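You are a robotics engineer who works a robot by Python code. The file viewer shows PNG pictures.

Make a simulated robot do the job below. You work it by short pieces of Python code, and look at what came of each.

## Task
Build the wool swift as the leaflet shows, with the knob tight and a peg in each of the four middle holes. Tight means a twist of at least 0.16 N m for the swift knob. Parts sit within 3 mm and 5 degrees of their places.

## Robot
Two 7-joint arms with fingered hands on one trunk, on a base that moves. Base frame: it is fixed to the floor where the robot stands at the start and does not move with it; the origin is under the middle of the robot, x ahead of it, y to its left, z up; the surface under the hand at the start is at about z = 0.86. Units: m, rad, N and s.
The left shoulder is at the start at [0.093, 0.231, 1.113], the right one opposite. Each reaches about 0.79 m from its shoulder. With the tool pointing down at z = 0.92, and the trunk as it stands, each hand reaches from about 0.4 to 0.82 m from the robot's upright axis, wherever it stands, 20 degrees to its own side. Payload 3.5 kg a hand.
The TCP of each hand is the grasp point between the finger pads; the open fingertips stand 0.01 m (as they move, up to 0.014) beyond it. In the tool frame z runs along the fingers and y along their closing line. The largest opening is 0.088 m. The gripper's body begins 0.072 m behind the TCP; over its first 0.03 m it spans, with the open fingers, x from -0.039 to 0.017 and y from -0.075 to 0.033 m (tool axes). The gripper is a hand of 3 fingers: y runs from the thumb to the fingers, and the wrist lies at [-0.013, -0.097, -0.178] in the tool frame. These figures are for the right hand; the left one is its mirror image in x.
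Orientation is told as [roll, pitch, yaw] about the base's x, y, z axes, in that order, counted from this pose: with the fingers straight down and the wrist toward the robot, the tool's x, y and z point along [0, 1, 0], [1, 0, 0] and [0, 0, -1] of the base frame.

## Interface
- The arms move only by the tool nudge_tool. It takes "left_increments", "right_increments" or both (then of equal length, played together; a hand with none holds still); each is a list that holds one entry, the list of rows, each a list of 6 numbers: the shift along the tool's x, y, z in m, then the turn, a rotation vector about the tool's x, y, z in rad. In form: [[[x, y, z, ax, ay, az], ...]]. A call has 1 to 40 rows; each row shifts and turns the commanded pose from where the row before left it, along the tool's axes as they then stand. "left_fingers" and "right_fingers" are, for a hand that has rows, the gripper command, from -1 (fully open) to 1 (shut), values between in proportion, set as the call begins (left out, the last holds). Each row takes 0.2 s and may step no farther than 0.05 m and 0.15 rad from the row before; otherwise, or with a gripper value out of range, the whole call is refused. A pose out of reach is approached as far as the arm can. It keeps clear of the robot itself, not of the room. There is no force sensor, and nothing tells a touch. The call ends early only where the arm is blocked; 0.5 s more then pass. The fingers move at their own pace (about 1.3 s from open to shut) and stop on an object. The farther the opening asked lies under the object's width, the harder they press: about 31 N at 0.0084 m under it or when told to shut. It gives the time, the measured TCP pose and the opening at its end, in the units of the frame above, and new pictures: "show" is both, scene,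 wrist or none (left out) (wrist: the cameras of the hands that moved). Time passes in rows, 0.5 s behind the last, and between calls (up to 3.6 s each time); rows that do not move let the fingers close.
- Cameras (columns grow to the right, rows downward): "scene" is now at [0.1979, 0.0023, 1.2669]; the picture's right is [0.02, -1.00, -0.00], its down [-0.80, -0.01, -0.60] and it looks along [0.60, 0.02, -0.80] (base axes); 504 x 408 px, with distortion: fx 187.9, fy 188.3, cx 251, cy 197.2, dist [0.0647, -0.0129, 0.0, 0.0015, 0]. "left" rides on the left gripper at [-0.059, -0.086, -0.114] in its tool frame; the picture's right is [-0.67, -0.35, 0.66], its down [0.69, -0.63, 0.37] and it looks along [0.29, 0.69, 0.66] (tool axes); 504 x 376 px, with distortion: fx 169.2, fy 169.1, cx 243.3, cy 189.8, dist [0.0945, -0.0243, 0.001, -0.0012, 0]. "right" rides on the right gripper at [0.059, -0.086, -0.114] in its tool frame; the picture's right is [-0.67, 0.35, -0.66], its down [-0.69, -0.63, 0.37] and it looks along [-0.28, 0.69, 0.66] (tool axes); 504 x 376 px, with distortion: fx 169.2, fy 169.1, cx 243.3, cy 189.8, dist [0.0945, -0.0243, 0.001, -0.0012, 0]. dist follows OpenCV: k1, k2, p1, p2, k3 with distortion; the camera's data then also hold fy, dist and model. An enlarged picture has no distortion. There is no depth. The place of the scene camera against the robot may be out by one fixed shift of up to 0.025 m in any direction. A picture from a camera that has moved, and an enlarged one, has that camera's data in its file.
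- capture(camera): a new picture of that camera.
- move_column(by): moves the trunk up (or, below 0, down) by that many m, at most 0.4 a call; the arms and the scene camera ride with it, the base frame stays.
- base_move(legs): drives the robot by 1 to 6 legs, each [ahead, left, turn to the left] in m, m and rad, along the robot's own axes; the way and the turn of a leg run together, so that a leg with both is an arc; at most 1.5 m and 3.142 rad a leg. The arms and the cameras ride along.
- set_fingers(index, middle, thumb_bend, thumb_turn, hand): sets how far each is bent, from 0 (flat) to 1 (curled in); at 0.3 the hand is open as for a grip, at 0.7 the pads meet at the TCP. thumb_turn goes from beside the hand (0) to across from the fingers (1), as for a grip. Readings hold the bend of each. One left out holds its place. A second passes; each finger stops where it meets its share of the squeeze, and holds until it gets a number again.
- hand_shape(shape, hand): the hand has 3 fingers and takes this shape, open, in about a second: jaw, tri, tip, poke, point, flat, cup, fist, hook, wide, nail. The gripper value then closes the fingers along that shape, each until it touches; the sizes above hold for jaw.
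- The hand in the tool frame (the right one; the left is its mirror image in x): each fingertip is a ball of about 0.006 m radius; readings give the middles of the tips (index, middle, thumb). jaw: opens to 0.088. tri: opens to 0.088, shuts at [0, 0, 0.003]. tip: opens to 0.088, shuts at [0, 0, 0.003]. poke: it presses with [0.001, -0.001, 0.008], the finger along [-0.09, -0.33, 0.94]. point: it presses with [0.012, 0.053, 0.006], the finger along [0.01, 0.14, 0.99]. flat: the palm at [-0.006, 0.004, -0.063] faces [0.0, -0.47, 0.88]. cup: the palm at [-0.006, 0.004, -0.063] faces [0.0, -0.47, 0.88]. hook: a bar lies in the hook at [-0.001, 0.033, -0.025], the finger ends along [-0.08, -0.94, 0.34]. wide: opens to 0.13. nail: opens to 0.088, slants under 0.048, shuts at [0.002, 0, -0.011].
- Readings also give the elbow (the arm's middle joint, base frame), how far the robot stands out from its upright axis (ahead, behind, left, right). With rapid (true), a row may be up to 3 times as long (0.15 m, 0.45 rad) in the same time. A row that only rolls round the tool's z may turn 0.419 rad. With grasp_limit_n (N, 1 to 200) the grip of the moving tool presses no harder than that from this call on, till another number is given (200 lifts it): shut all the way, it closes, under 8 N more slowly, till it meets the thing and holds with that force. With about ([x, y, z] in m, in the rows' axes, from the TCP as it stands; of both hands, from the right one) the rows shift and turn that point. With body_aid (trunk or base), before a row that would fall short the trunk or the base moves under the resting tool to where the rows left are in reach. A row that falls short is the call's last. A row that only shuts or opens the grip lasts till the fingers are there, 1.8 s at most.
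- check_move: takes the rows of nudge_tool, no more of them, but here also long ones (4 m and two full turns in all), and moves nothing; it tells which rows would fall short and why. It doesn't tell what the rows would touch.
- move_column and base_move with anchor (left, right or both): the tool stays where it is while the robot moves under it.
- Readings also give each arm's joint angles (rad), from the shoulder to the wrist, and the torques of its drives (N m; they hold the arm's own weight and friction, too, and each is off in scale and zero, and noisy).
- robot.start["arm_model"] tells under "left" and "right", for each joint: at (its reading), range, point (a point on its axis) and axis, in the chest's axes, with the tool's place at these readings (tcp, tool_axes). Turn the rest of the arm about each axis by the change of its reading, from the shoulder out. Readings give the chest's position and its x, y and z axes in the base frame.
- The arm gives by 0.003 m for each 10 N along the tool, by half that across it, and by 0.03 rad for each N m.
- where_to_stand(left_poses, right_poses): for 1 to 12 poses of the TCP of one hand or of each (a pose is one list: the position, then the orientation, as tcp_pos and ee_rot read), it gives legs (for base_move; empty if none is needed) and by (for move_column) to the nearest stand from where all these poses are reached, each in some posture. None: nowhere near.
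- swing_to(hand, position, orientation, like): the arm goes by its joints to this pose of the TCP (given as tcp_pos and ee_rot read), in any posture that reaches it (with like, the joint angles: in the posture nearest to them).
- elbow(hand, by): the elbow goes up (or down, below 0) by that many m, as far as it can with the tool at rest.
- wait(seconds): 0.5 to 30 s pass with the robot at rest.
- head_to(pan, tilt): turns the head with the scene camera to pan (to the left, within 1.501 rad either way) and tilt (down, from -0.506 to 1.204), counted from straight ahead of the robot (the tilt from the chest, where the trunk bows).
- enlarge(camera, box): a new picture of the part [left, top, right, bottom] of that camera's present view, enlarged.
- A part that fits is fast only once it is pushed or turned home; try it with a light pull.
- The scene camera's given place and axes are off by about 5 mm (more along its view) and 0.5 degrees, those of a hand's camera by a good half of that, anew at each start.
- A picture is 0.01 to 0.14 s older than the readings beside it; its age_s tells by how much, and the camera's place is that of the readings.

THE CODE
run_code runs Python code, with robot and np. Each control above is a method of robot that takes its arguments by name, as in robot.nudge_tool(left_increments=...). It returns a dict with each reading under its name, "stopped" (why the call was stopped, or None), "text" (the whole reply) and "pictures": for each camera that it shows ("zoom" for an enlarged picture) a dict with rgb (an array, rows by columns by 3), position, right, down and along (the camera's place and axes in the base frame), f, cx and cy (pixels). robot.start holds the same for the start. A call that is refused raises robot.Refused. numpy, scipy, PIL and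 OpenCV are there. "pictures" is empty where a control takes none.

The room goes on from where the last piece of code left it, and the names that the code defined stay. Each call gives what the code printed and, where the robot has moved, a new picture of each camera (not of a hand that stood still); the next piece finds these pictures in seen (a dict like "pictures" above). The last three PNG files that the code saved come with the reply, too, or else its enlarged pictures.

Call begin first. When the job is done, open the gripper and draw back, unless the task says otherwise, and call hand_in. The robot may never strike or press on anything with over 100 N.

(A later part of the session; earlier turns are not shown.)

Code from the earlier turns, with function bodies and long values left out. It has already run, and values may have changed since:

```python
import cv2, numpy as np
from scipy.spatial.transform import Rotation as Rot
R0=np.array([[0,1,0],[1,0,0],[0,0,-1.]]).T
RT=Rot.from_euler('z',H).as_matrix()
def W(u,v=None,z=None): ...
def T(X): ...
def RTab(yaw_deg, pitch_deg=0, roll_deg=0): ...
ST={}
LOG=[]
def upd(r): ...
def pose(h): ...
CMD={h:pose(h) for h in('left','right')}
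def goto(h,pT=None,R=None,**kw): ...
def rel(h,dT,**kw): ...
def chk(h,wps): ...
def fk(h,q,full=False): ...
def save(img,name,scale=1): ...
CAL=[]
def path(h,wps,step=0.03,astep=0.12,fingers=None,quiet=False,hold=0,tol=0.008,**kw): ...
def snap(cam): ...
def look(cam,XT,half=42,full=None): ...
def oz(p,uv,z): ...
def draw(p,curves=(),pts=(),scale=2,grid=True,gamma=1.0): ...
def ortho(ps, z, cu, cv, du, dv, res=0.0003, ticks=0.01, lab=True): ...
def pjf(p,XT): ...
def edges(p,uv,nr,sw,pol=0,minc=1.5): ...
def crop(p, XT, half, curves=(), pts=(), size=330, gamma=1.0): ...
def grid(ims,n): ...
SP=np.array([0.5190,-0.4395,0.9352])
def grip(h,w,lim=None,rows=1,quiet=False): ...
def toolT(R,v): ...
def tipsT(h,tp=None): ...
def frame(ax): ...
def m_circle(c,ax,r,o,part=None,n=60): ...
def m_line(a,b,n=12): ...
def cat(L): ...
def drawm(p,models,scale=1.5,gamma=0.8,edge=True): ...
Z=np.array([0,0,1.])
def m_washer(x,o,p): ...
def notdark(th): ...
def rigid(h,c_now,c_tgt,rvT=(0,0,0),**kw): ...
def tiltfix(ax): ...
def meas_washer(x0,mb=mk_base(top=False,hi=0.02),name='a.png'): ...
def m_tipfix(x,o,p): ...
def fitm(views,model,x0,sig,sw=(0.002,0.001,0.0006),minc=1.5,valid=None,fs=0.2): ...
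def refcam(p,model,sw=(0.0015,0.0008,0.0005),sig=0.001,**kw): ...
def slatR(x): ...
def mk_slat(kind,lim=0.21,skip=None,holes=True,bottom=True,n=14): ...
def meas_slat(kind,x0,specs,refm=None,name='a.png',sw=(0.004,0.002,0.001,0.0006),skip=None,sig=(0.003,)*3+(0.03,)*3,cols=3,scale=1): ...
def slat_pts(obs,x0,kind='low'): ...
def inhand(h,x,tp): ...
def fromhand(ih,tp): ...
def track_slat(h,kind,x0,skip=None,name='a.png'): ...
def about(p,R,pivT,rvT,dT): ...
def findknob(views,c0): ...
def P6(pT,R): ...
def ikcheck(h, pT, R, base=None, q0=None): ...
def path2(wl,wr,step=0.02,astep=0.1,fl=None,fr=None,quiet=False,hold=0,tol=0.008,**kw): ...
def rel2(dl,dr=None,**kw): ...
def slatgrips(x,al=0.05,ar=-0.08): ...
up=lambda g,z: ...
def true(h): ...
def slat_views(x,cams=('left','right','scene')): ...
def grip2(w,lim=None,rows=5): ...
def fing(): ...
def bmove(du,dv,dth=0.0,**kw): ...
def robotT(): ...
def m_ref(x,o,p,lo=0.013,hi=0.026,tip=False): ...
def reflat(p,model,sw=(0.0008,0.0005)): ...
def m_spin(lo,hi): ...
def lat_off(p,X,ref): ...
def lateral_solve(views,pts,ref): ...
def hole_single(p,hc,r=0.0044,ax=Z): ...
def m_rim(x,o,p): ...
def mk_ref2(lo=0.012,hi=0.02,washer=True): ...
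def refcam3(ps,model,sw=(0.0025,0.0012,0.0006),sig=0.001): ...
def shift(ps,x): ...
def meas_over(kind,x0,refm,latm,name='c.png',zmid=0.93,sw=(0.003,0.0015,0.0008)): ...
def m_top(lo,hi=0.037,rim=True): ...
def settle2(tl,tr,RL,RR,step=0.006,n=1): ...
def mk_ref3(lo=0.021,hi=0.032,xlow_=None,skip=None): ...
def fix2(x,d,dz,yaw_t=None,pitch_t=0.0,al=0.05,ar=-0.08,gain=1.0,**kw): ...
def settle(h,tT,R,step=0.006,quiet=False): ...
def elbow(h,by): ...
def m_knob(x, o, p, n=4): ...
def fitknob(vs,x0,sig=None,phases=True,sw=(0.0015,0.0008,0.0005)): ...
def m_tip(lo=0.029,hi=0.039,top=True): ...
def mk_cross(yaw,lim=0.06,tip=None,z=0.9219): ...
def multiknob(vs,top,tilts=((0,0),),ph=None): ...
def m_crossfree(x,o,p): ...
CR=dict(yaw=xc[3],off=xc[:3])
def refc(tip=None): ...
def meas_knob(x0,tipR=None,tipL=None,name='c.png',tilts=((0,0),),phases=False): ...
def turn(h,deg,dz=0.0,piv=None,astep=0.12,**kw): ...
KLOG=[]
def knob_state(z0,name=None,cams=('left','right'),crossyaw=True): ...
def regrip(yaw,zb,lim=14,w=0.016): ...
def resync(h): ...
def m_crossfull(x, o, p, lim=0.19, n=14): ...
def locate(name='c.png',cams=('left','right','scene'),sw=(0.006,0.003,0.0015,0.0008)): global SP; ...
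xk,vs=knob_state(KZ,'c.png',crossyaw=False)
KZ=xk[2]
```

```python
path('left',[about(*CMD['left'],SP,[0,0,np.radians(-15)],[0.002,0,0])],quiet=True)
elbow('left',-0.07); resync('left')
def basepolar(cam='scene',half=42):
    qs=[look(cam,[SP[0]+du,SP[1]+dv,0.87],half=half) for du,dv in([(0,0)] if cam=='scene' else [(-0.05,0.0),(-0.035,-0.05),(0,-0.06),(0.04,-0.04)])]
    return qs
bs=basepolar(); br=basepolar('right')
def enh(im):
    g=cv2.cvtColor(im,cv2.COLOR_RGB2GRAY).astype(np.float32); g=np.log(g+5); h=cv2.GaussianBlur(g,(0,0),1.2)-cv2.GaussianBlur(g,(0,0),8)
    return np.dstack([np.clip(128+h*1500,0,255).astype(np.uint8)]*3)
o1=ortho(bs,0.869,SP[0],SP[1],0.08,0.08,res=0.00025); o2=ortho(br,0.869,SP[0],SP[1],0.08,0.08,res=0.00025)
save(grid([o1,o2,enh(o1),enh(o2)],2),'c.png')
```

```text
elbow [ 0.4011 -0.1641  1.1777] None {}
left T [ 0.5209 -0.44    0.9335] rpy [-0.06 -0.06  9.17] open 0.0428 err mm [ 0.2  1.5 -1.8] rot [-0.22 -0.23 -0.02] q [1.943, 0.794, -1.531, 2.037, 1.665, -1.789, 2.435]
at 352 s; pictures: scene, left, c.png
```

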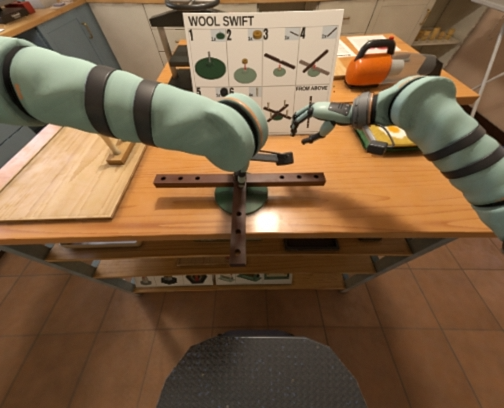

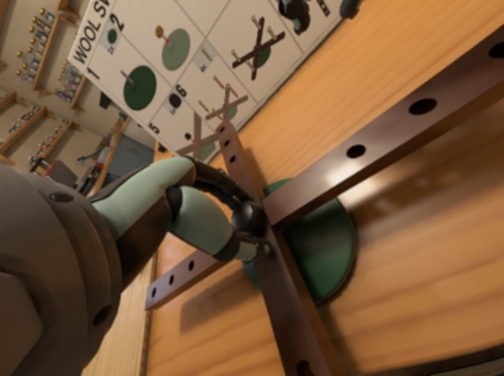

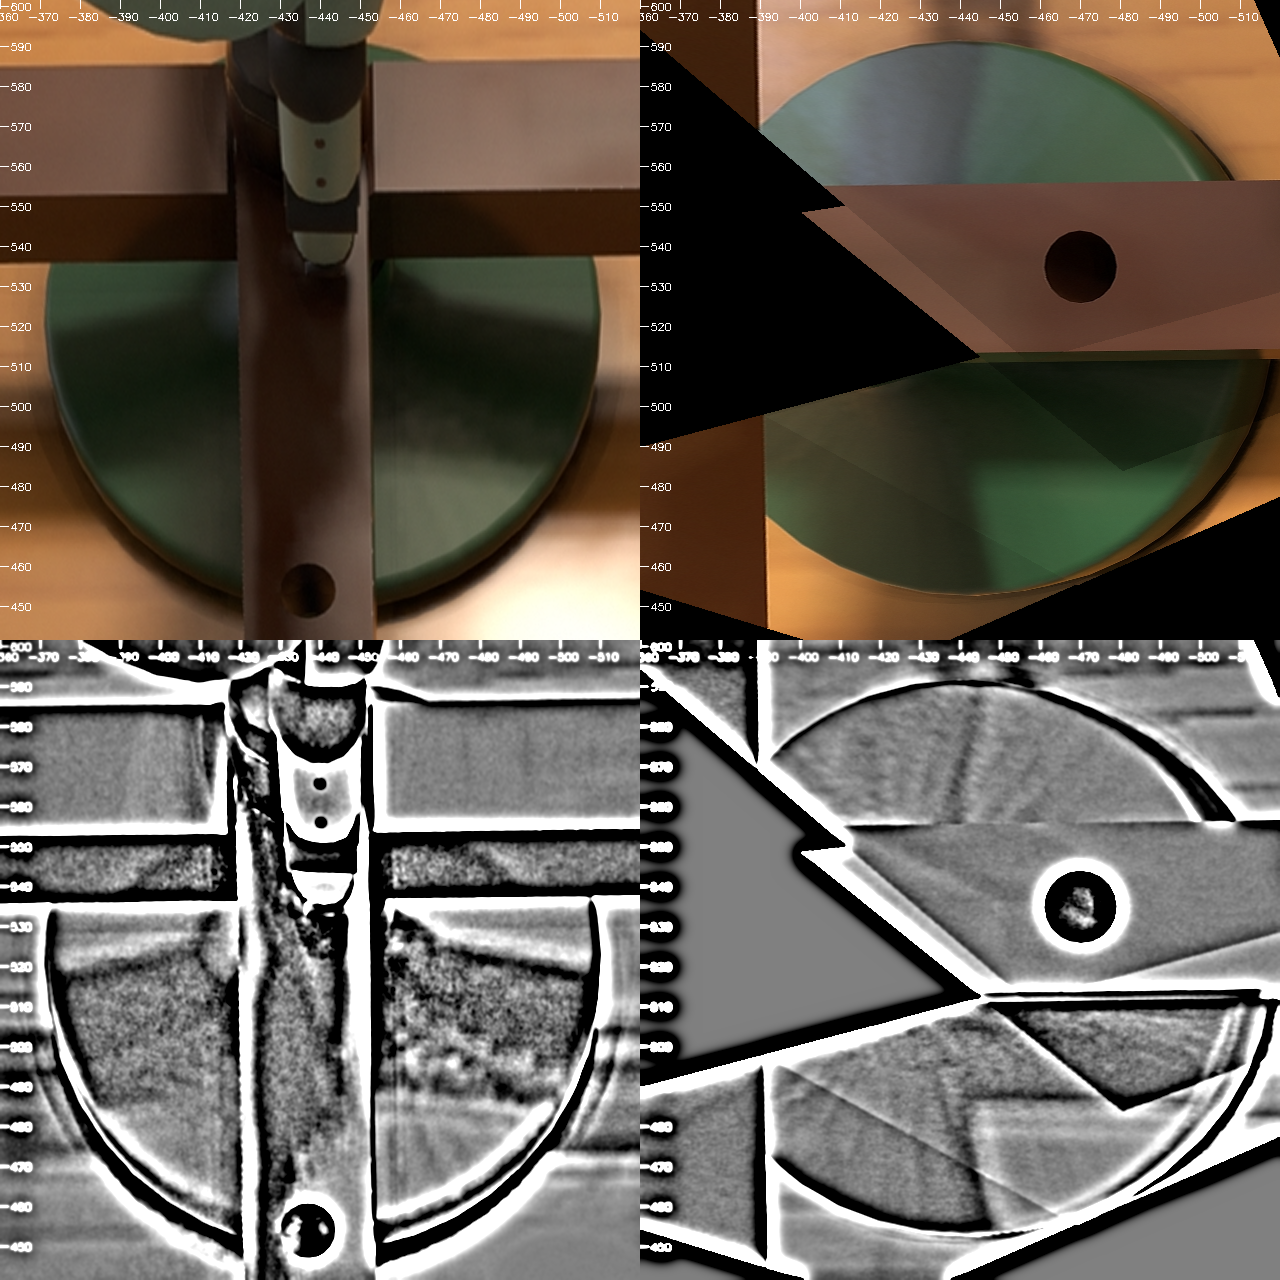

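```python
def rimphase(q,c=None,arcs=((1.15,1.85),(-1.85,-1.15)),verbose=False):
    c=np.array([SP[0],SP[1],0.8675]); o=T(q['position']); a0=np.arctan2(*(o-c)[1::-1]); A=[];D=[]
    for lo,hi in arcs:
        a=a0+np.arange(lo,hi,0.005); E=np.c_[np.cos(a),np.sin(a),0*a]; uv=pjf(q,c+0.07*E); d=pjf(q,c+0.071*E)-uv
        t=np.gradient(uv,axis=0); nr=np.c_[t[:,1],-t[:,0]]; nr/=np.linalg.norm(nr,axis=1,keepdims=True); k=(d*nr).sum(1)
        e,ok=edges(q,uv,nr,abs(np.median(k))*2.0); r=((e-uv)*nr).sum(1)/k
        if ok.sum()<20: continue
        pf=np.polyfit(a[ok]-a.mean(),r[ok],3); rr=r-np.polyval(pf,a-a.mean()); ok&=np.abs(rr)<0.6
        A.append(a[ok]);D.append(rr[ok])
    A=np.concatenate(A);D=np.concatenate(D)
    F={n:(D*np.exp(1j*n*A)).mean()*2 for n in(24,28,30,32,36,40,48)}
    if verbose: print({n:(round(abs(f),3),round(np.degrees(np.angle(f))/n,2)) for n,f in F.items()})
    return F
rimphase(bs[0],arcs=((0.3,1.3),(-1.3,-0.3)),verbose=True)
for q in br: 
    try: rimphase(q,arcs=((0.9,2.2),(-2.2,-0.9)),verbose=True)
    except Exception as ex: print(ex)
def regrip(yaw,zb,lim=14,w=0.016):
    grip('left',0.043,rows=3,quiet=True); resync('left')
    cur=np.degrees(Rot.from_matrix(RT.T@CMD['left'][1]@R0.T).as_euler('xyz')[2])
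    n=max(1,int(np.ceil(abs(yaw-cur)/8))); wps=[]
    tgt=lambda R:np.array([SP[0],SP[1],zb+0.0125])-toolT(R,[0.0018,0.0005,0])
    for t in np.linspace(0,1,n+1)[1:]:
        Rr=RTab(cur+(yaw-cur)*t); wps.append((W(tgt(Rr)),Rr))
    path('left',wps,astep=0.148,quiet=True)
    Rr=RTab(yaw); err=T(true('left')[0])-tgt(Rr)
    if np.abs(err).max()>0.001: resync('left'); err=settle('left',tgt(Rr),Rr,quiet=True)
    grip('left',w,lim=lim,rows=4,quiet=True); resync('left')
    print('regrip err',(err*1000).round(1),'open',ST['left_opening'],ST['left_fingertips'])
    assert 0.019<ST['left_opening']<0.029
def stage(deg,name='c.png',recentre=True):
    global KZ
    resync('left'); p,R=CMD['left']
    turn('left',deg,deg/360*0.00125,SP,quiet=True,astep=0.1)
    p,R=true('left'); print('yaw %.1f'%np.degrees(Rot.from_matrix(RT.T@R@R0.T).as_euler('xyz')[2]),'knob in tool',(R.T@(W(SP[0],SP[1],KZ+0.0125)-p)*1000).round(1),ST['left_opening'],ST['left_fingertips'],ST['left_joint torques'])
    xk,vs=knob_state(KZ+deg/360*0.00125,name); KZ=xk[2]; return xk
regrip(8,KZ)
xk,vs=knob_state(KZ)
stage(-60); stage(-60)
```

```text
{24: (np.float64(0.02), np.float64(-5.68)), 28: (np.float64(0.035), np.float64(4.99)), 30: (np.float64(0.018), np.float64(-2.95)), 32: (np.float64(0.022), np.float64(3.39)), 36: (np.float64(0.028), np.float64(-0.39)), 40: (np.float64(0.046), np.float64(1.01)), 48: (np.float64(0.03), np.float64(-2.85))}
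{24: (np.float64(0.026), np.float64(-3.19)), 28: (np.float64(0.104), np.float64(-0.81)), 30: (np.float64(0.033), np.float64(1.52)), 32: (np.float64(0.088), np.float64(3.25)), 36: (np.float64(0.043), np.float64(-0.07)), 40: (np.float64(0.072), np.float64(-1.37)), 48: (np.float64(0.036), np.float64(-3.13))}
{24: (np.float64(0.101), np.float64(-7.38)), 28: (np.float64(0.101), np.float64(-2.48)), 30: (np.float64(0.101), np.float64(-0.59)), 32: (np.float64(0.102), np.float64(1.01)), 36: (np.float64(0.107), np.float64(3.59)), 40: (np.float64(0.122), np.float64(-3.38)), 48: (np.float64(0.176), np.float64(1.34))}
need at least one array to concatenate
{24: (np.float64(0.053), np.float64(5.52)), 28: (np.float64(0.006), np.float64(-3.62)), 30: (np.float64(0.024), np.float64(-0.54)), 32: (np.float64(0.035), np.float64(0.21)), 36: (np.float64(0.03), np.float64(1.84)), 40: (np.float64(0.057), np.float64(0.86)), 48: (np.float64(0.07), np.float64(-3.28))}
regrip err [ 0.1 -0.7  0.3] open 0.024 [[-0.0053, 0.0172, 0.0022], [0.0102, 0.0192, 0.0028], [-0.0006, -0.0167, 0.0019]]
cross yaw 0.77 [0.5 0.1] 0.222 | gap mm 1.04 phase 16.7 0.191
yaw -51.8 knob in tool [ 6.5  0.4 -0.5] 0.0216 [[-0.0047, 0.0101, 0.0009], [0.0096, 0.0171, 0.0035], [-0.0026, -0.0126, 0.0008]] [13.19, 7.71, 7.07, -3.96, -1.64, -0.7, -0.33]
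cross yaw 0.29 [-1.7 -2. ] 0.948 | gap mm 2.07 phase 25.4 0.303
yaw -112.1 knob in tool [ 8.5  1.5 -0.6] 0.0129 [[-0.0053, 0.0111, 0.003], [0.0089, 0.0125, 0.0033], [-0.007, -0.0099, 0.0024]] [14.39, 5.9, 7.33, -2.46, -1.1, 0.31, -0.36]
cross yaw 0.83 [0.8 4. ] 1.055 | gap mm 1.19 phase 27.2 0.251
at 361 s; pictures: scene, left, c.png
```

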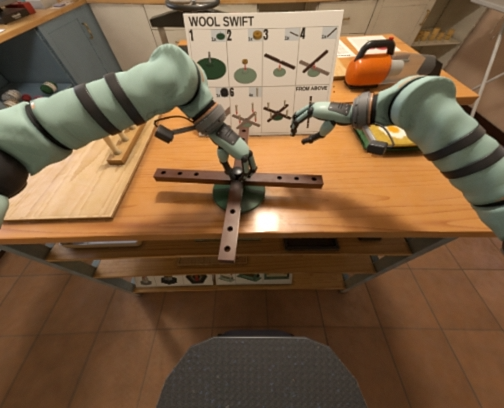

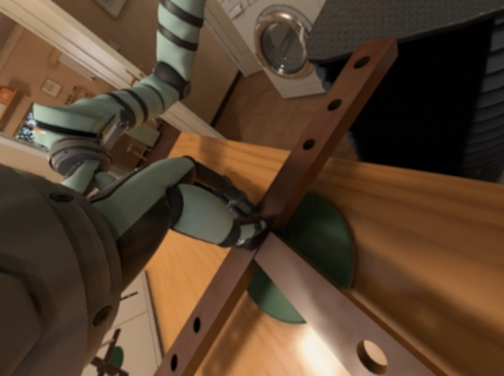

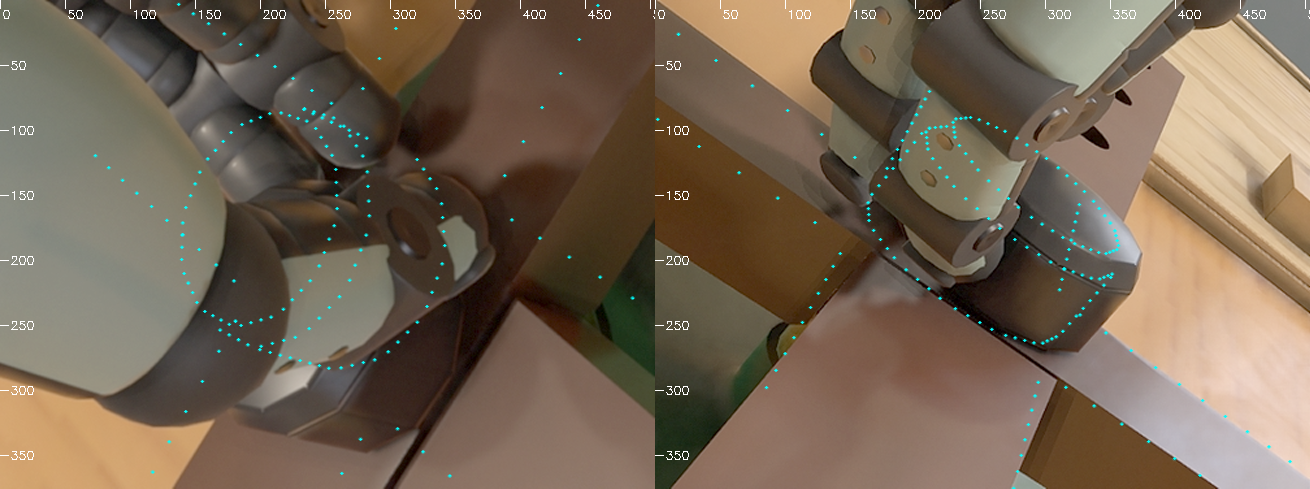

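```python
grip('left',0.05,rows=4); resync('left')
rel('left',[0,0,0.05],step=0.012,quiet=True)
path('left',[about(*CMD['left'],SP,[0,0,np.radians(a)],[0,0,0]) for a in(15,30,45,60)],quiet=True)
s=snap('scene'); print([oz(s,uv,0.9219) for uv in[(228,249),(166,175),(313,180)]])
pa,pb,pc_=[oz(s,uv,0.9219) for uv in[(228,249),(166,175),(313,180)]]
CR['yaw']=np.arctan2(*(pb-pc_)[1::-1])-np.pi/2; SP=np.r_[((pb+pc_)/2)[:2],SP[2]]
locate('b.png'); 
xk,vs=knob_state(KZ,'c.png',crossyaw=False); KZ=xk[2]
```

```text
left asked 0.05 open 0.0515 [0.47, 0.47, 0.46, 1.0] [[-0.0051, 0.0304, 0.0047], [0.009, 0.0313, 0.0039], [0.0001, -0.0312, 0.0027]] {}
[array([ 0.3479, -0.4251,  0.9219]), array([ 0.532 , -0.2621,  0.9219]), array([ 0.515 , -0.6115,  0.9219])]
cross [ 0.5274 -0.4339  0.9216] yaw -3.38 0.374 [113, 210, 278]
gap mm 1.22 phase 12.7 0.187
at 366 s; pictures: scene, left, b.png, c.png
```

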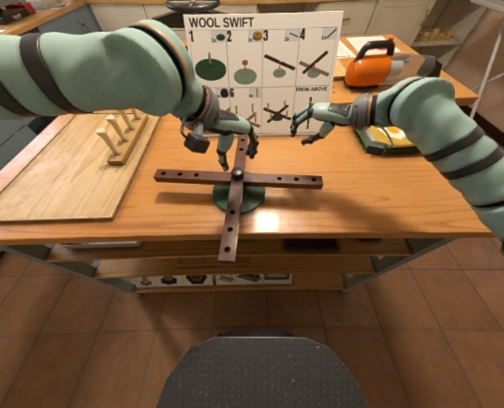

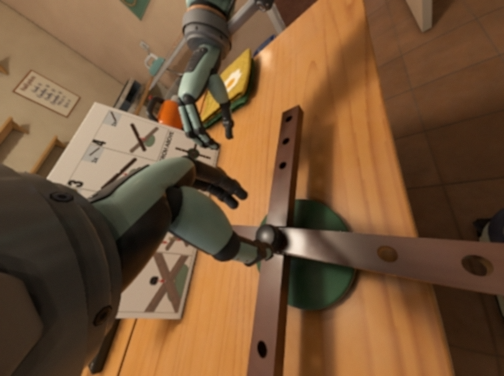

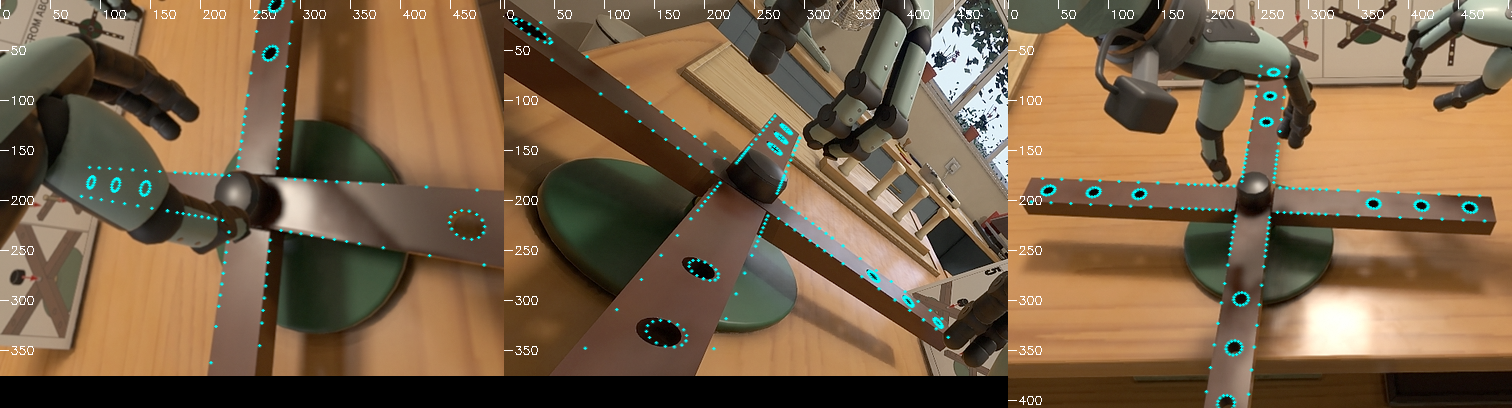

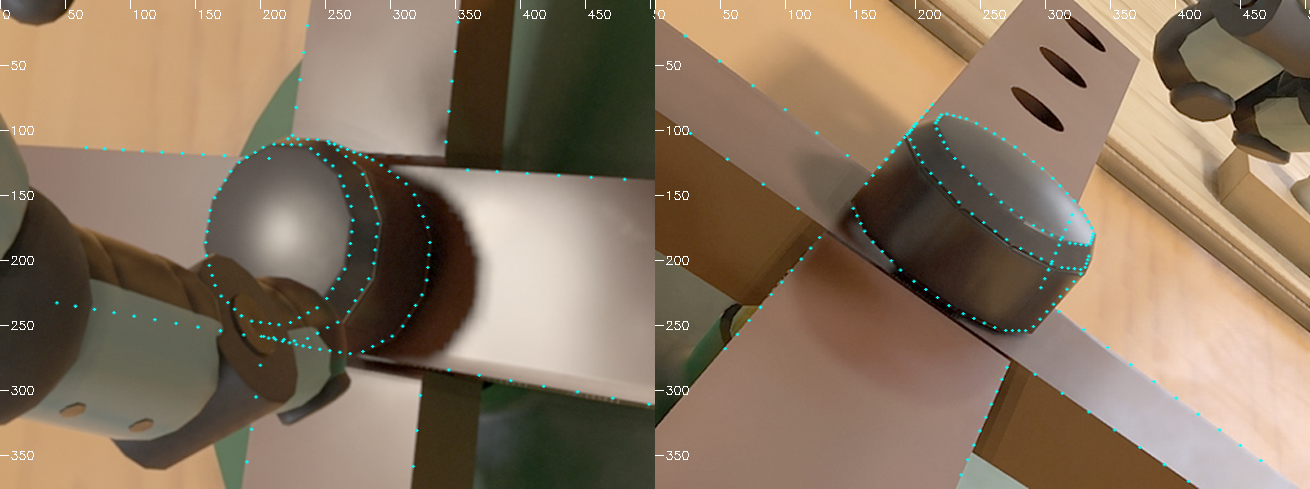

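```python
def tq(h='left',n=8):
    A=[]
    for i in range(n):
        r=upd(robot.wait(seconds=0.5)); A.append(r[h+'_joint torques'])
    return np.array(A)
A=tq(n=10); print(A.mean(0),A.std(0)); print(A[:4])
az=CR['yaw']-np.radians(135); dg=np.array([np.cos(az),np.sin(az),0])
Rh=RTab(np.degrees(az)+180+8,-28)
tipT=np.array([SP[0],SP[1],0.872])+0.058*dg
ph=tipT-toolT(Rh,[0.001,-0.001,0.008]); print(ph)
resync('right')
chk('right',[([0.52,-0.60,1.02],RTab(60,-28)),(ph+0.03*dg+[0,0,0.10],Rh),(ph+0.03*dg+[0,0,0.02],Rh),(ph,Rh)]);
print(ikcheck('right',ph,Rh,q0=ST['right_joint angles']))
```

```text
[11.798  3.733  6.09  -1.258 -0.12   0.284  0.022] [0.1409 0.1084 0.1094 0.0562 0.0173 0.008  0.0286]
[[11.57  3.75  6.1  -1.21 -0.12  0.27 -0.01]
 [11.93  3.62  5.87 -1.31 -0.12  0.29  0.07]
 [11.84  3.65  6.14 -1.28 -0.17  0.27 -0.01]
 [11.96  3.61  6.22 -1.17 -0.12  0.28  0.06]]
[ 0.483  -0.4753  0.8795]
every row is in reach
right fingertips at the last pose, as now bent (base frame): [[0.622, -0.253, 0.885], [0.635, -0.258, 0.885], [0.617, -0.283, 0.87]]
(array([ 0.57,  0.38, -0.48,  2.24,  0.89, -1.35,  0.51]), 0.0, 0.0)
at 371 s; pictures: scene
```

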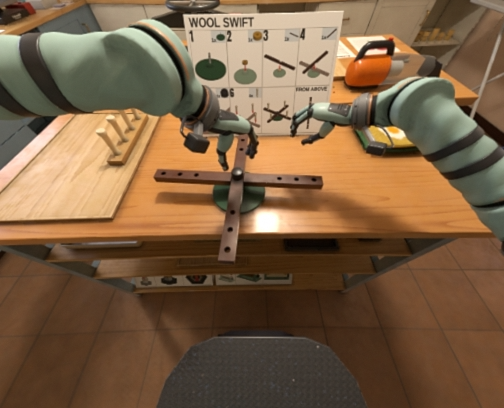

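```python
goto('right',[0.52,-0.60,1.03],RTab(60,-28),step=0.025)
r=upd(robot.hand_shape(shape='poke',hand='right')); print(ST['right_fingertips'],ST['right_bend'])
path('right',[(W(ph+0.035*dg+[0,0,0.11]),Rh)],step=0.025)
print(T(ST['right_elbow']))
path('right',[(W(ph+0.02*dg+[0,0,0.05]),Rh)],step=0.015)
print(T(ST['right_elbow']),tipsT('right'))
q=look('scene',ph+[0,0,0.04],half=80); a=look('left',ph,half=120)
save(grid([draw(v,[],[tipT],scale=1.3) for v in(q,a)],2),'c.png')
```

```text
right T [ 0.522  -0.5994  1.0284] rpy [  0.34 -28.02  60.16] open 0.0196 err mm [ 2.   0.6 -1.6] rot [0.17 0.25 0.32] q [0.93, 1.161, -0.34, 2.129, 1.833, -1.021, 0.248]
[[0.0014, 0.006, 0.0039], [-0.0074, -0.003, -0.0371], [0.0108, 0.001, -0.033]] [0.65, 0.9, 1.0, 0.93]
right T [ 0.4584 -0.4992  0.991 ] rpy [  0.11 -28.07  49.85] open 0.0 err mm [ 1.6 -0.7  1.5] rot [0.12 0.03 0.28] q [1.038, 0.885, -0.625, 2.457, 1.121, -1.342, 1.112]
[ 0.3371 -0.8954  0.9797]
right T [ 0.4692 -0.4874  0.9301] rpy [  0.11 -28.07  49.96] open 0.0 err mm [1.2 1.1 0.6] rot [0.12 0.03 0.39] q [0.895, 0.805, -0.71, 2.381, 0.909, -1.22, 0.984]
[ 0.3159 -0.8867  0.9328] [[ 0.4695 -0.4847  0.9276]
 [ 0.4615 -0.5084  0.963 ]
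 [ 0.4541 -0.4988  0.9579]]
at 378 s; pictures: scene, right, c.png
```

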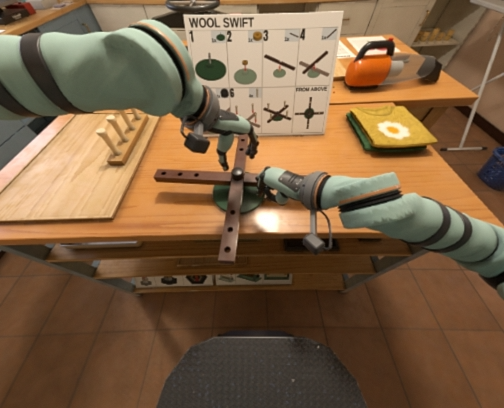

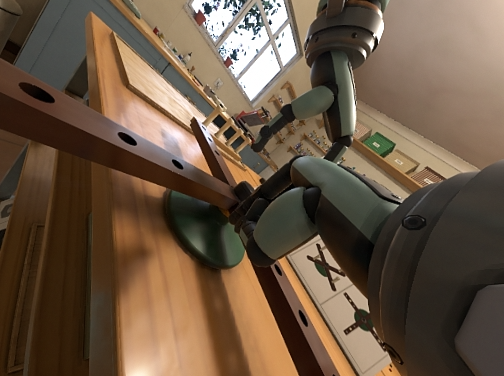

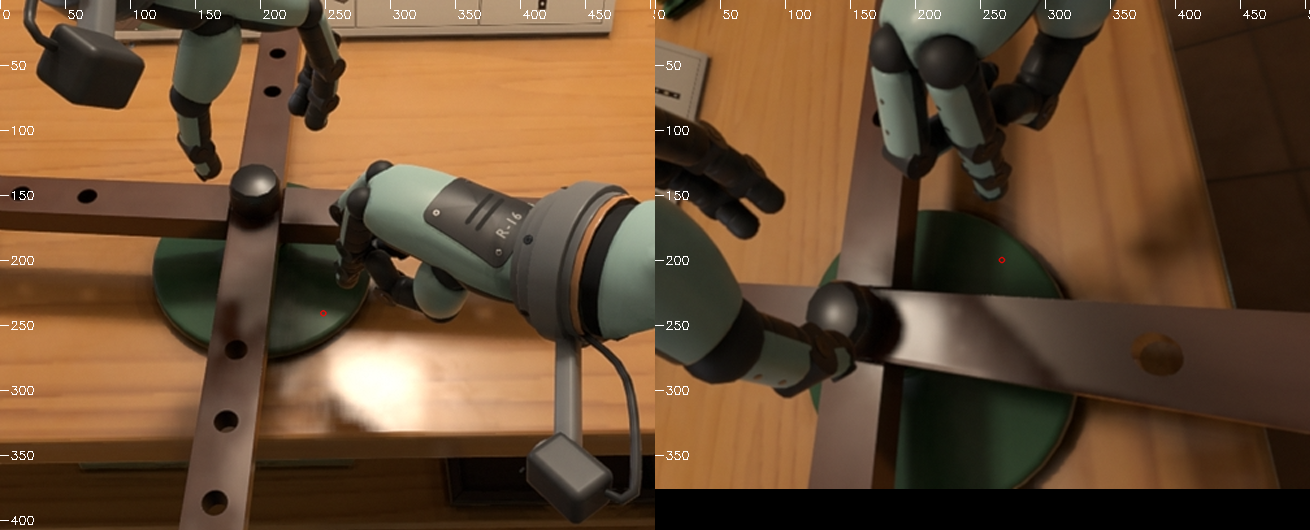

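```python
elbow('right',0.10); resync('right')
bc=np.array([SP[0],SP[1],0.878])+0.058*dg+np.array([-dg[1],dg[0],0])*(-0.002)
ph=bc-toolT(Rh,[0.0014,0.006,0.0039]); print(ph)
path('right',[(W(ph+0.008*dg+[0,0,0.025]),Rh),(W(ph+[0,0,0.008]),Rh)],step=0.008)
t0r=tq('right',4).mean(0)
def wrench(h,dtau):
    p,R,pts,axs=fk(h,ST[h+'_joint angles'],True)
    J=np.vstack([np.cross(axs,p-pts).T,axs.T]); sg=np.array([0.5,0.5,0.4,0.3,0.08,0.08,0.04])
    w=np.linalg.lstsq(J.T/sg[:,None],np.array(dtau)/sg,rcond=None)[0]
    return np.r_[T(w[:3]),T(w[3:])]
for i in range(6):
    rel('right',[0,0,-0.003],step=0.0015,quiet=True,tol=0.015)
    w=wrench('right',tq('right',2).mean(0)-t0r); print(T(true('right')[0]),T(CMD['right'][0])[2].round(4),'F',w[:3].round(1),ST['right_fingertips'][0])
    if w[2]<-13: break
q=look('scene',ph+[0,0,0.03],half=70); a=look('left',ph,half=100); b=look('right',[SP[0],SP[1],0.92],half=70)
save(grid([draw(v,scale=1.2,gamma=0.8) for v in(q,a,b)],3),'c.png')
```

```text
elbow [ 0.3477 -0.9113  1.0312] None {}
right T [ 0.4693 -0.4879  0.9312] rpy [  0.11 -28.13  49.85] open 0.0 err mm [1.3 0.7 1.7] rot [ 0.17 -0.01  0.28] q [1.222, 1.037, -1.077, 2.398, 0.709, -1.004, 1.325]
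[ 0.4792 -0.4773  0.8786]
right T [ 0.4788 -0.4774  0.8856] rpy [  0.06 -27.96  49.33] open 0.0 err mm [-0.4 -0.1 -1. ] rot [ 0.    0.06 -0.26] q [1.121, 0.942, -1.114, 2.304, 0.567, -0.96, 1.283]
[ 0.4781 -0.478   0.8832] 0.8836 F [-0.5  0.  -0.4] [0.0015, 0.0008, 0.0033]
[ 0.4792 -0.4785  0.8796] 0.8806 F [-0.9  0.2 -0.1] [0.0015, 0.0008, 0.0033]
[ 0.4783 -0.4774  0.8781] 0.8776 F [-0.8 -0.3 -2.3] [0.0015, 0.0008, 0.0033]
[ 0.4782 -0.478   0.8773] 0.8746 F [-1.7  2.5 -8.4] [0.0015, 0.0008, 0.0033]
[ 0.4781 -0.4774  0.8766] 0.8716 F [ -1.    2.9 -16.1] [0.0023, 0.0023, 0.0028]
at 391 s; pictures: scene, right, c.png
```

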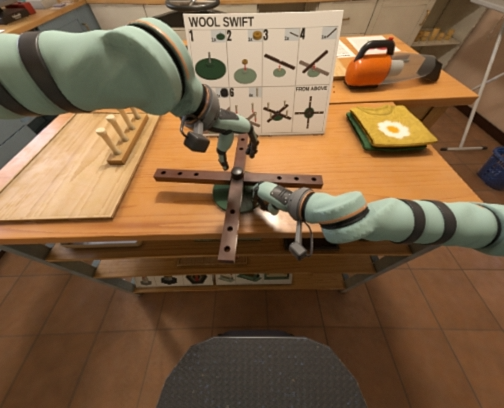

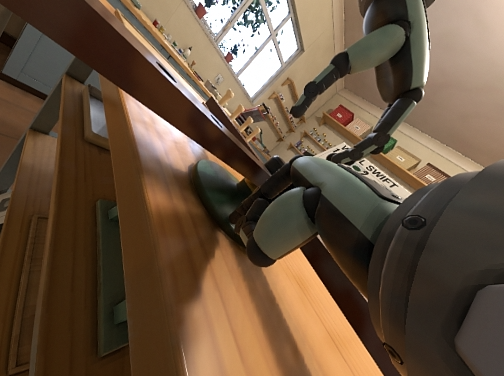

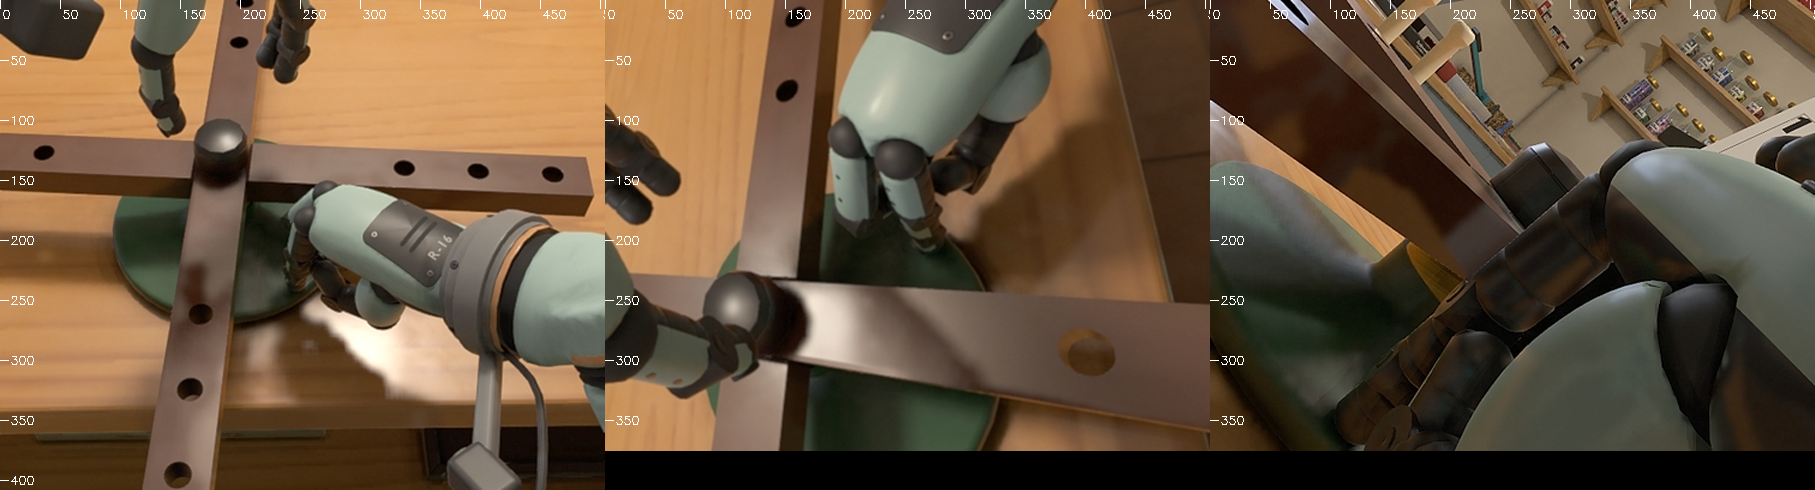

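```python
KZ=0.9229
def ktgt(R): return np.array([SP[0],SP[1],KZ+0.0118])-toolT(R,[0.0018,0.0005,0])
Y0=-28
grip('left',0.043,quiet=True); resync('left')
goto('left',ktgt(RTab(Y0))+[0,0,0.03],RTab(Y0),step=0.015,quiet=True)
goto('left',ktgt(RTab(Y0+4)),RTab(Y0+4),step=0.01,quiet=True)
resync('left'); settle('left',ktgt(RTab(Y0)),RTab(Y0))
def knob_left(name=None):
    vs=[look('left',[SP[0],SP[1],0.93]),look('scene',[SP[0],SP[1],0.93])]
    res=[fitknob(vs[:1],[SP[0]+a,SP[1]+b,KZ,0,0,0],sig=[0.001,0.001,0.0002,0.003,0.003,0.2],phases=True,sw=(0.001,0.0005)) for a,b in[(0,0),(0.001,0),(-0.001,0),(0,0.001),(0,-0.001)]]
    res.sort(key=lambda a:a[1]); x,r,n=res[0]
    for p in vs: p['_ph']=x[5]; p['_kc']=x[:3]
    if name: save(grid([drawm(q,[(m_knob,x)],scale=1.3,gamma=0.6) for q in vs],2),name)
    return x,r,vs
BASE=[tq('left',5).mean(0)]; x,r,vs=knob_left('c.png'); print((x[:2]-SP[:2])*1000,np.degrees(x[5])%30,r)
resync('left')
for i in range(6):
    turn('left',-6,0,SP,quiet=True,astep=0.06); BASE.append(tq('left',5).mean(0))
    x,r,vs=knob_left(); print(BASE[-1].round(2),(x[:2]-SP[:2]).round(4)*1000,'phase %.1f'%(np.degrees(x[5])%30),r)
print('right press',wrench('right',tq('right',2).mean(0)-t0r)[:3])
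```

```text
left err mm [-0.9  0.6  1.7]
[-0.3339 -0.0917] 1.6493881386295646 0.162
[11.73  3.76  5.99 -0.85 -0.26  0.17  0.02] [-0.2  0.1] phase 8.7 0.152
[12.02  3.96  5.99 -0.78 -0.19  0.18  0.04] [-0.8  0.4] phase 11.1 0.164
[12.05  3.85  6.06 -0.73 -0.15  0.25  0.03] [-0.5  0.4] phase 9.3 0.093
[12.07  4.05  6.18 -0.7  -0.09  0.27  0.04] [-0.6  0. ] phase 8.9 0.123
[12.21  4.03  6.2  -0.58 -0.04  0.31  0.02] [-0.7  0.6] phase 8.9 0.148
[12.35  4.32  6.31 -0.47 -0.02  0.35  0.05] [0.1 1.1] phase 8.3 0.14
right press [  4.9561   5.6813 -10.5664]
at 421 s; pictures: scene, left, c.png
```

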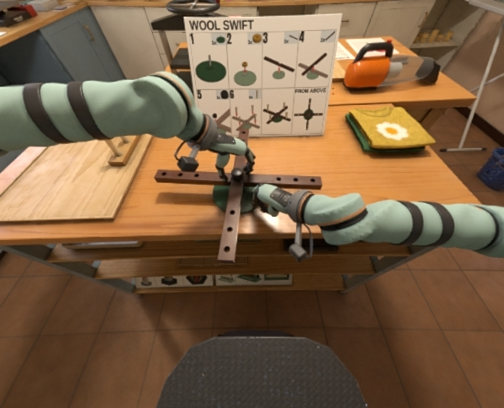

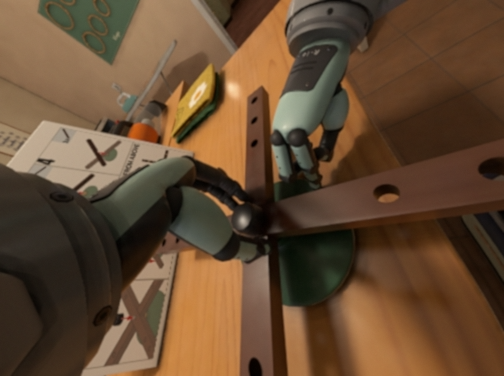

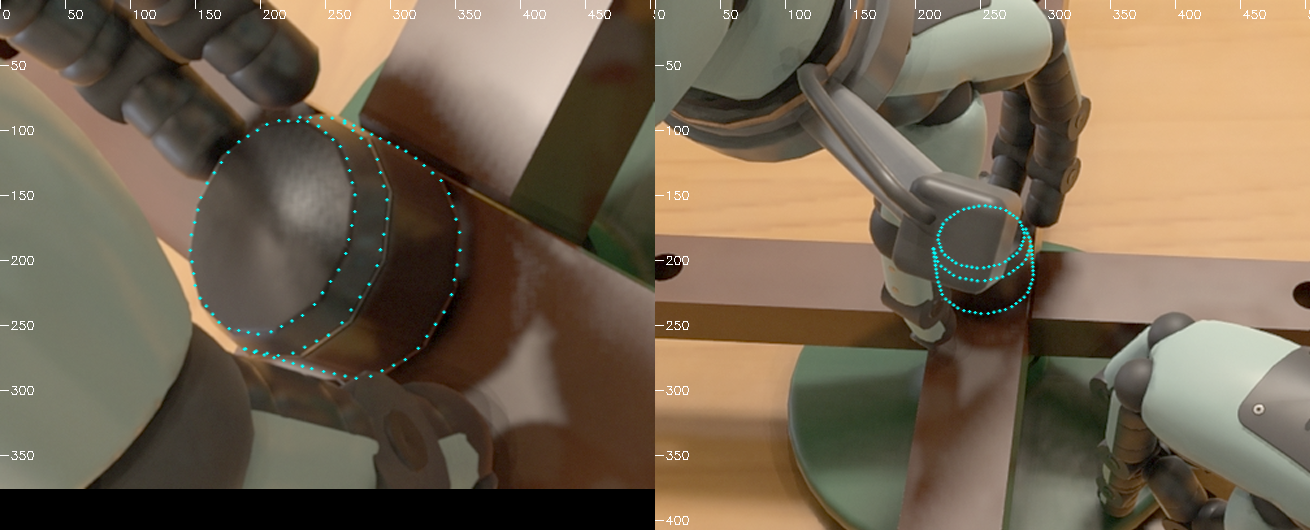

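```python
rel('right',[0,0,-0.002],step=0.001,quiet=True,tol=0.02)
resync('left')
path('left',[(W(ktgt(RTab(a))),RTab(a)) for a in np.linspace(Y0-30,Y0+4,6)],quiet=True,astep=0.14)
resync('left'); settle('left',ktgt(RTab(Y0)),RTab(Y0))
b0=tq('left',5).mean(0); print('no load',wrench('left',b0-BASE[0]).round(2))
grip('left',0.016,lim=28,rows=4)
def twist(base):
    t=tq('left',5).mean(0); w=wrench('left',t-base); r=T(pose('left')[0])-SP
    return w,w[5]+r[0]*w[1]-r[1]*w[0],t
w,tz,t=twist(b0); print('gripped',w.round(2),round(tz,3))
resync('left'); TW=[]
for i in range(6):
    turn('left',-6,0,SP,quiet=True,astep=0.06)
    w,tz,t=twist(BASE[i+1]); x,r,vs=knob_left('c.png'); TW.append(tz)
    print(i,'F',w[:3].round(1),'M',w[3:].round(2),'Tz %.3f'%tz,(x[:2]-SP[:2]).round(4)*1000,'phase %.1f'%(np.degrees(x[5])%30),r,ST['left_opening'],ST['left_fingertips'],'dtau',(t-BASE[i+1]).round(2))
    if tz<-0.36 or ST['left_opening']<0.018 or np.linalg.norm(w[:2])>22: break
```

```text
left err mm [ 0.2 -0.3 -1. ]
no load [ 0.17  0.09 -0.07 -0.01  0.05 -0.03]
left asked 0.016 open 0.0205 [0.65, 0.6, 0.59, 1.0] [[-0.011, 0.0126, 0.003], [0.0088, 0.0179, 0.0025], [-0.0017, -0.0148, 0.0023]] {}
gripped [ 5.02  5.17  0.76  0.09  0.27 -0.04] -0.032
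0 F [2.8 6.9 1.2] M [ 0.12  0.11 -0.05] Tz -0.067 [-0.   1.4] phase 12.3 0.14 0.0208 [[-0.004, 0.0138, 0.003], [0.008, 0.0192, 0.0022], [0.0003, -0.0146, 0.0021]] dtau [-0.1   3.41 -1.   -1.91 -0.57 -1.42 -0.29]
1 F [3.4 7.6 0.1] M [-0.08  0.07 -0.21] Tz -0.236 [ 0.5 -1.2] phase 1.8 0.174 0.021 [[-0.004, 0.0138, 0.003], [0.0072, 0.0176, 0.002], [-0.0011, -0.0137, 0.0008]] dtau [-0.6   3.51 -1.17 -2.04 -0.69 -1.41 -0.37]
2 F [6.7 8.5 1. ] M [-0.1   0.04 -0.28] Tz -0.279 [0.4 0.9] phase 10.4 0.14 0.0211 [[-0.0058, 0.0129, 0.0022], [0.0096, 0.0177, 0.0036], [-0.0024, -0.014, 0.0018]] dtau [ 0.03  4.68 -0.65 -3.41 -1.37 -1.65 -0.49]
3 F [7.4 8.5 1.1] M [-0.13  0.14 -0.38] Tz -0.396 [0.5 0.7] phase 13.9 0.175 0.0204 [[-0.0065, 0.0129, 0.0033], [0.0096, 0.0177, 0.0036], [-0.0043, -0.0134, 0.0026]] dtau [ 0.21  4.77 -0.57 -3.61 -1.44 -1.53 -0.53]
at 445 s; pictures: scene, left, c.png
```

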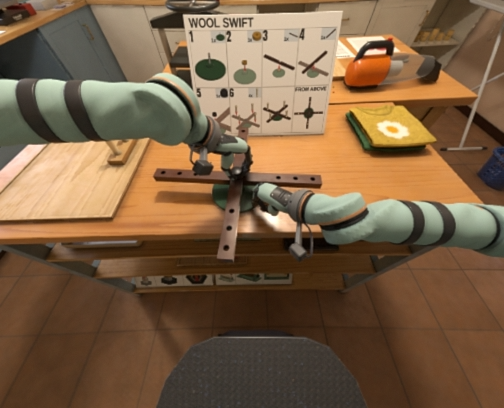

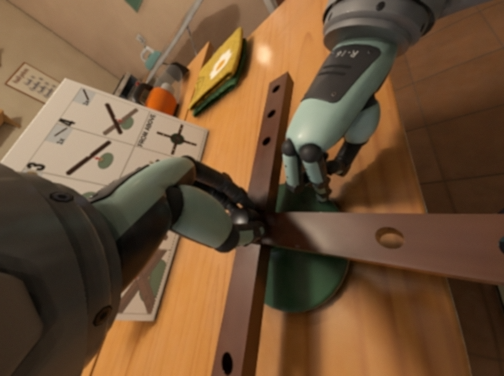

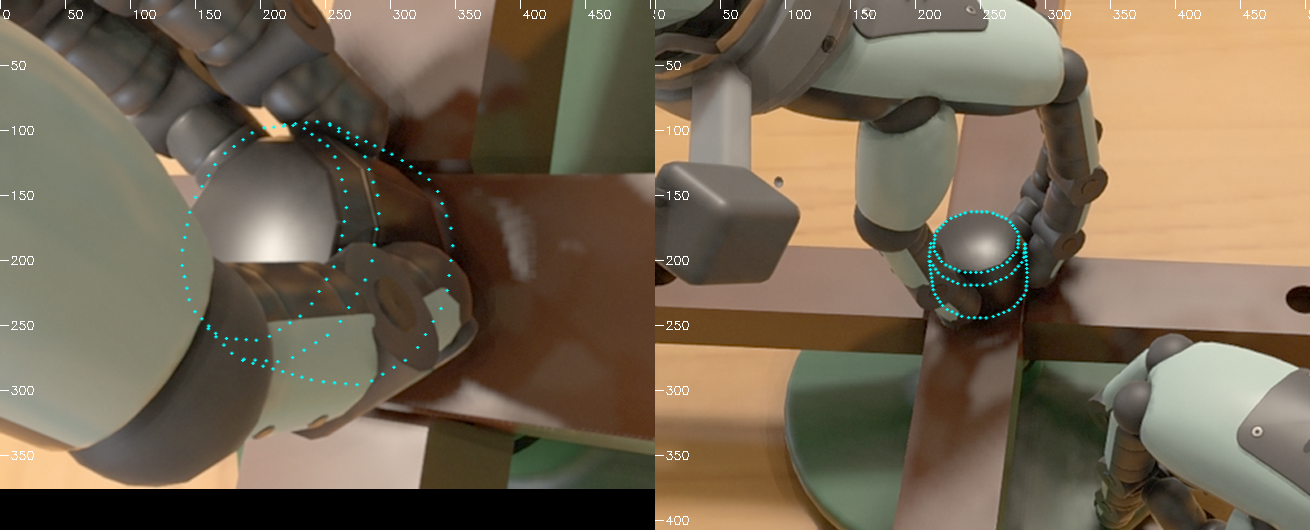

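```python
rel('left',[-0.0016,-0.0018,0],step=0.001,quiet=True)
w,tz,t=twist(BASE[4]); print('F',w[:3].round(1),'M',w[3:].round(2),'Tz %.3f'%tz,ST['left_opening'],ST['left_fingertips'],(t-BASE[4]).round(2))
turn('left',-3,0,SP,quiet=True,astep=0.06)
bb=(BASE[4]+BASE[5])/2
w,tz,t=twist(bb); print('F',w[:3].round(1),'M',w[3:].round(2),'Tz %.3f'%tz,ST['left_opening'],ST['left_fingertips'],(t-bb).round(2))
grip('left',0.046,rows=4)
w,tz,t=twist(bb); print('released F',w[:3].round(1),'M',w[3:].round(2),'Tz %.3f'%tz)
x,r,vs=knob_left('c.png'); print((x[:2]-SP[:2]).round(4)*1000,'phase %.1f'%(np.degrees(x[5])%30),r)
```

```text
F [2.7 5.7 0.4] M [-0.08  0.12 -0.3 ] Tz -0.311 0.02 [[-0.0065, 0.0129, 0.0033], [0.0096, 0.0177, 0.0036], [-0.0027, -0.0132, 0.0028]] [-0.28  2.59 -0.7  -1.51 -0.57 -0.95 -0.34]
F [2.4 5.3 0.5] M [-0.02  0.07 -0.26] Tz -0.272 0.0199 [[-0.0065, 0.0129, 0.0033], [0.0104, 0.0179, 0.0038], [-0.0027, -0.0132, 0.0028]] [-0.25  2.41 -0.54 -1.38 -0.58 -0.93 -0.34]
left asked 0.046 open 0.0456 [0.5, 0.49, 0.5, 1.0] [[-0.0046, 0.028, 0.003], [0.01, 0.0287, 0.003], [0.0001, -0.0302, 0.0017]] {}
released F [ 0.5 -0.  -0.1] M [-0.02  0.08 -0.06] Tz -0.055
[-0.3  1.2] phase 12.2 0.164
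at 456 s; pictures: scene, left, c.png
```

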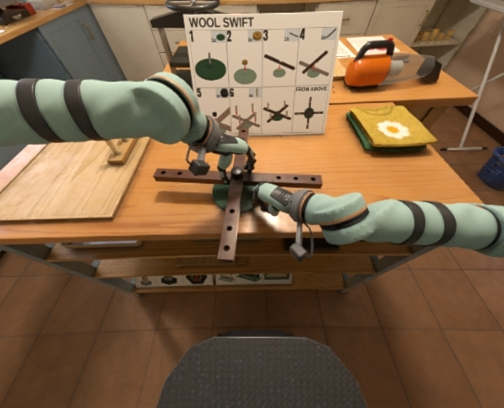

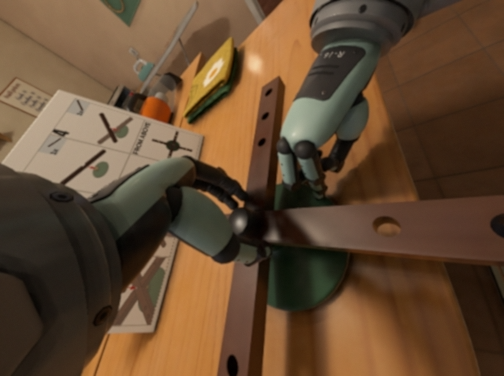

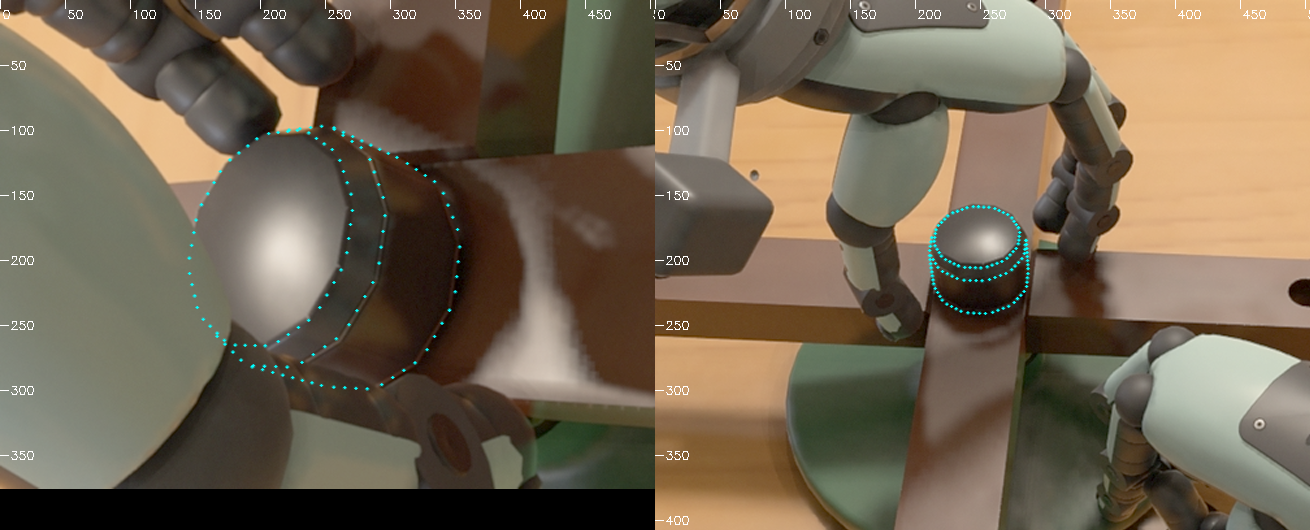

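```python
resync('left'); rel('left',[0,0,0.06],step=0.012,quiet=True)
rel('right',[0,0,0.012],step=0.003,quiet=True,tol=0.02); resync('right')
path('right',[(W(ph+0.012*dg+[0,0,0.022]),Rh)],step=0.008,quiet=True)
path('left',[(W(0.53,-0.27,1.06),RTab(-55))],step=0.025,quiet=True)
side=look('right',[SP[0],SP[1],0.925],half=42)
path('right',[(W(ph+0.035*dg+[0,0,0.11]),Rh)],step=0.015,quiet=True)
path('right',[(W(0.50,-0.62,1.05),RTab(55,-10))],step=0.025,quiet=True)
r=upd(robot.hand_shape(shape='jaw',hand='right')); grip('right',0.03,lim=16)
x=locate('b.png')
save(draw(crop(side,[SP[0],SP[1],0.915],0.04,size=600),scale=1,gamma=0.6),'c.png')
pv=[t for k in(4,6,7,20,22,23,24,26) for t in CAL[k]['ct']]
```

```text
right asked 0.03 open 0.0313 [0.57, 0.56, 0.55, 1.0] [[0.0052, 0.0195, 0.0034], [-0.0087, 0.0215, 0.0031], [-0.0004, -0.0219, 0.002]] {}
cross [ 0.5283 -0.433   0.9214] yaw -3.38 0.351 [257, 267, 287]
at 469 s; pictures: scene, right, left, b.png, c.png
```

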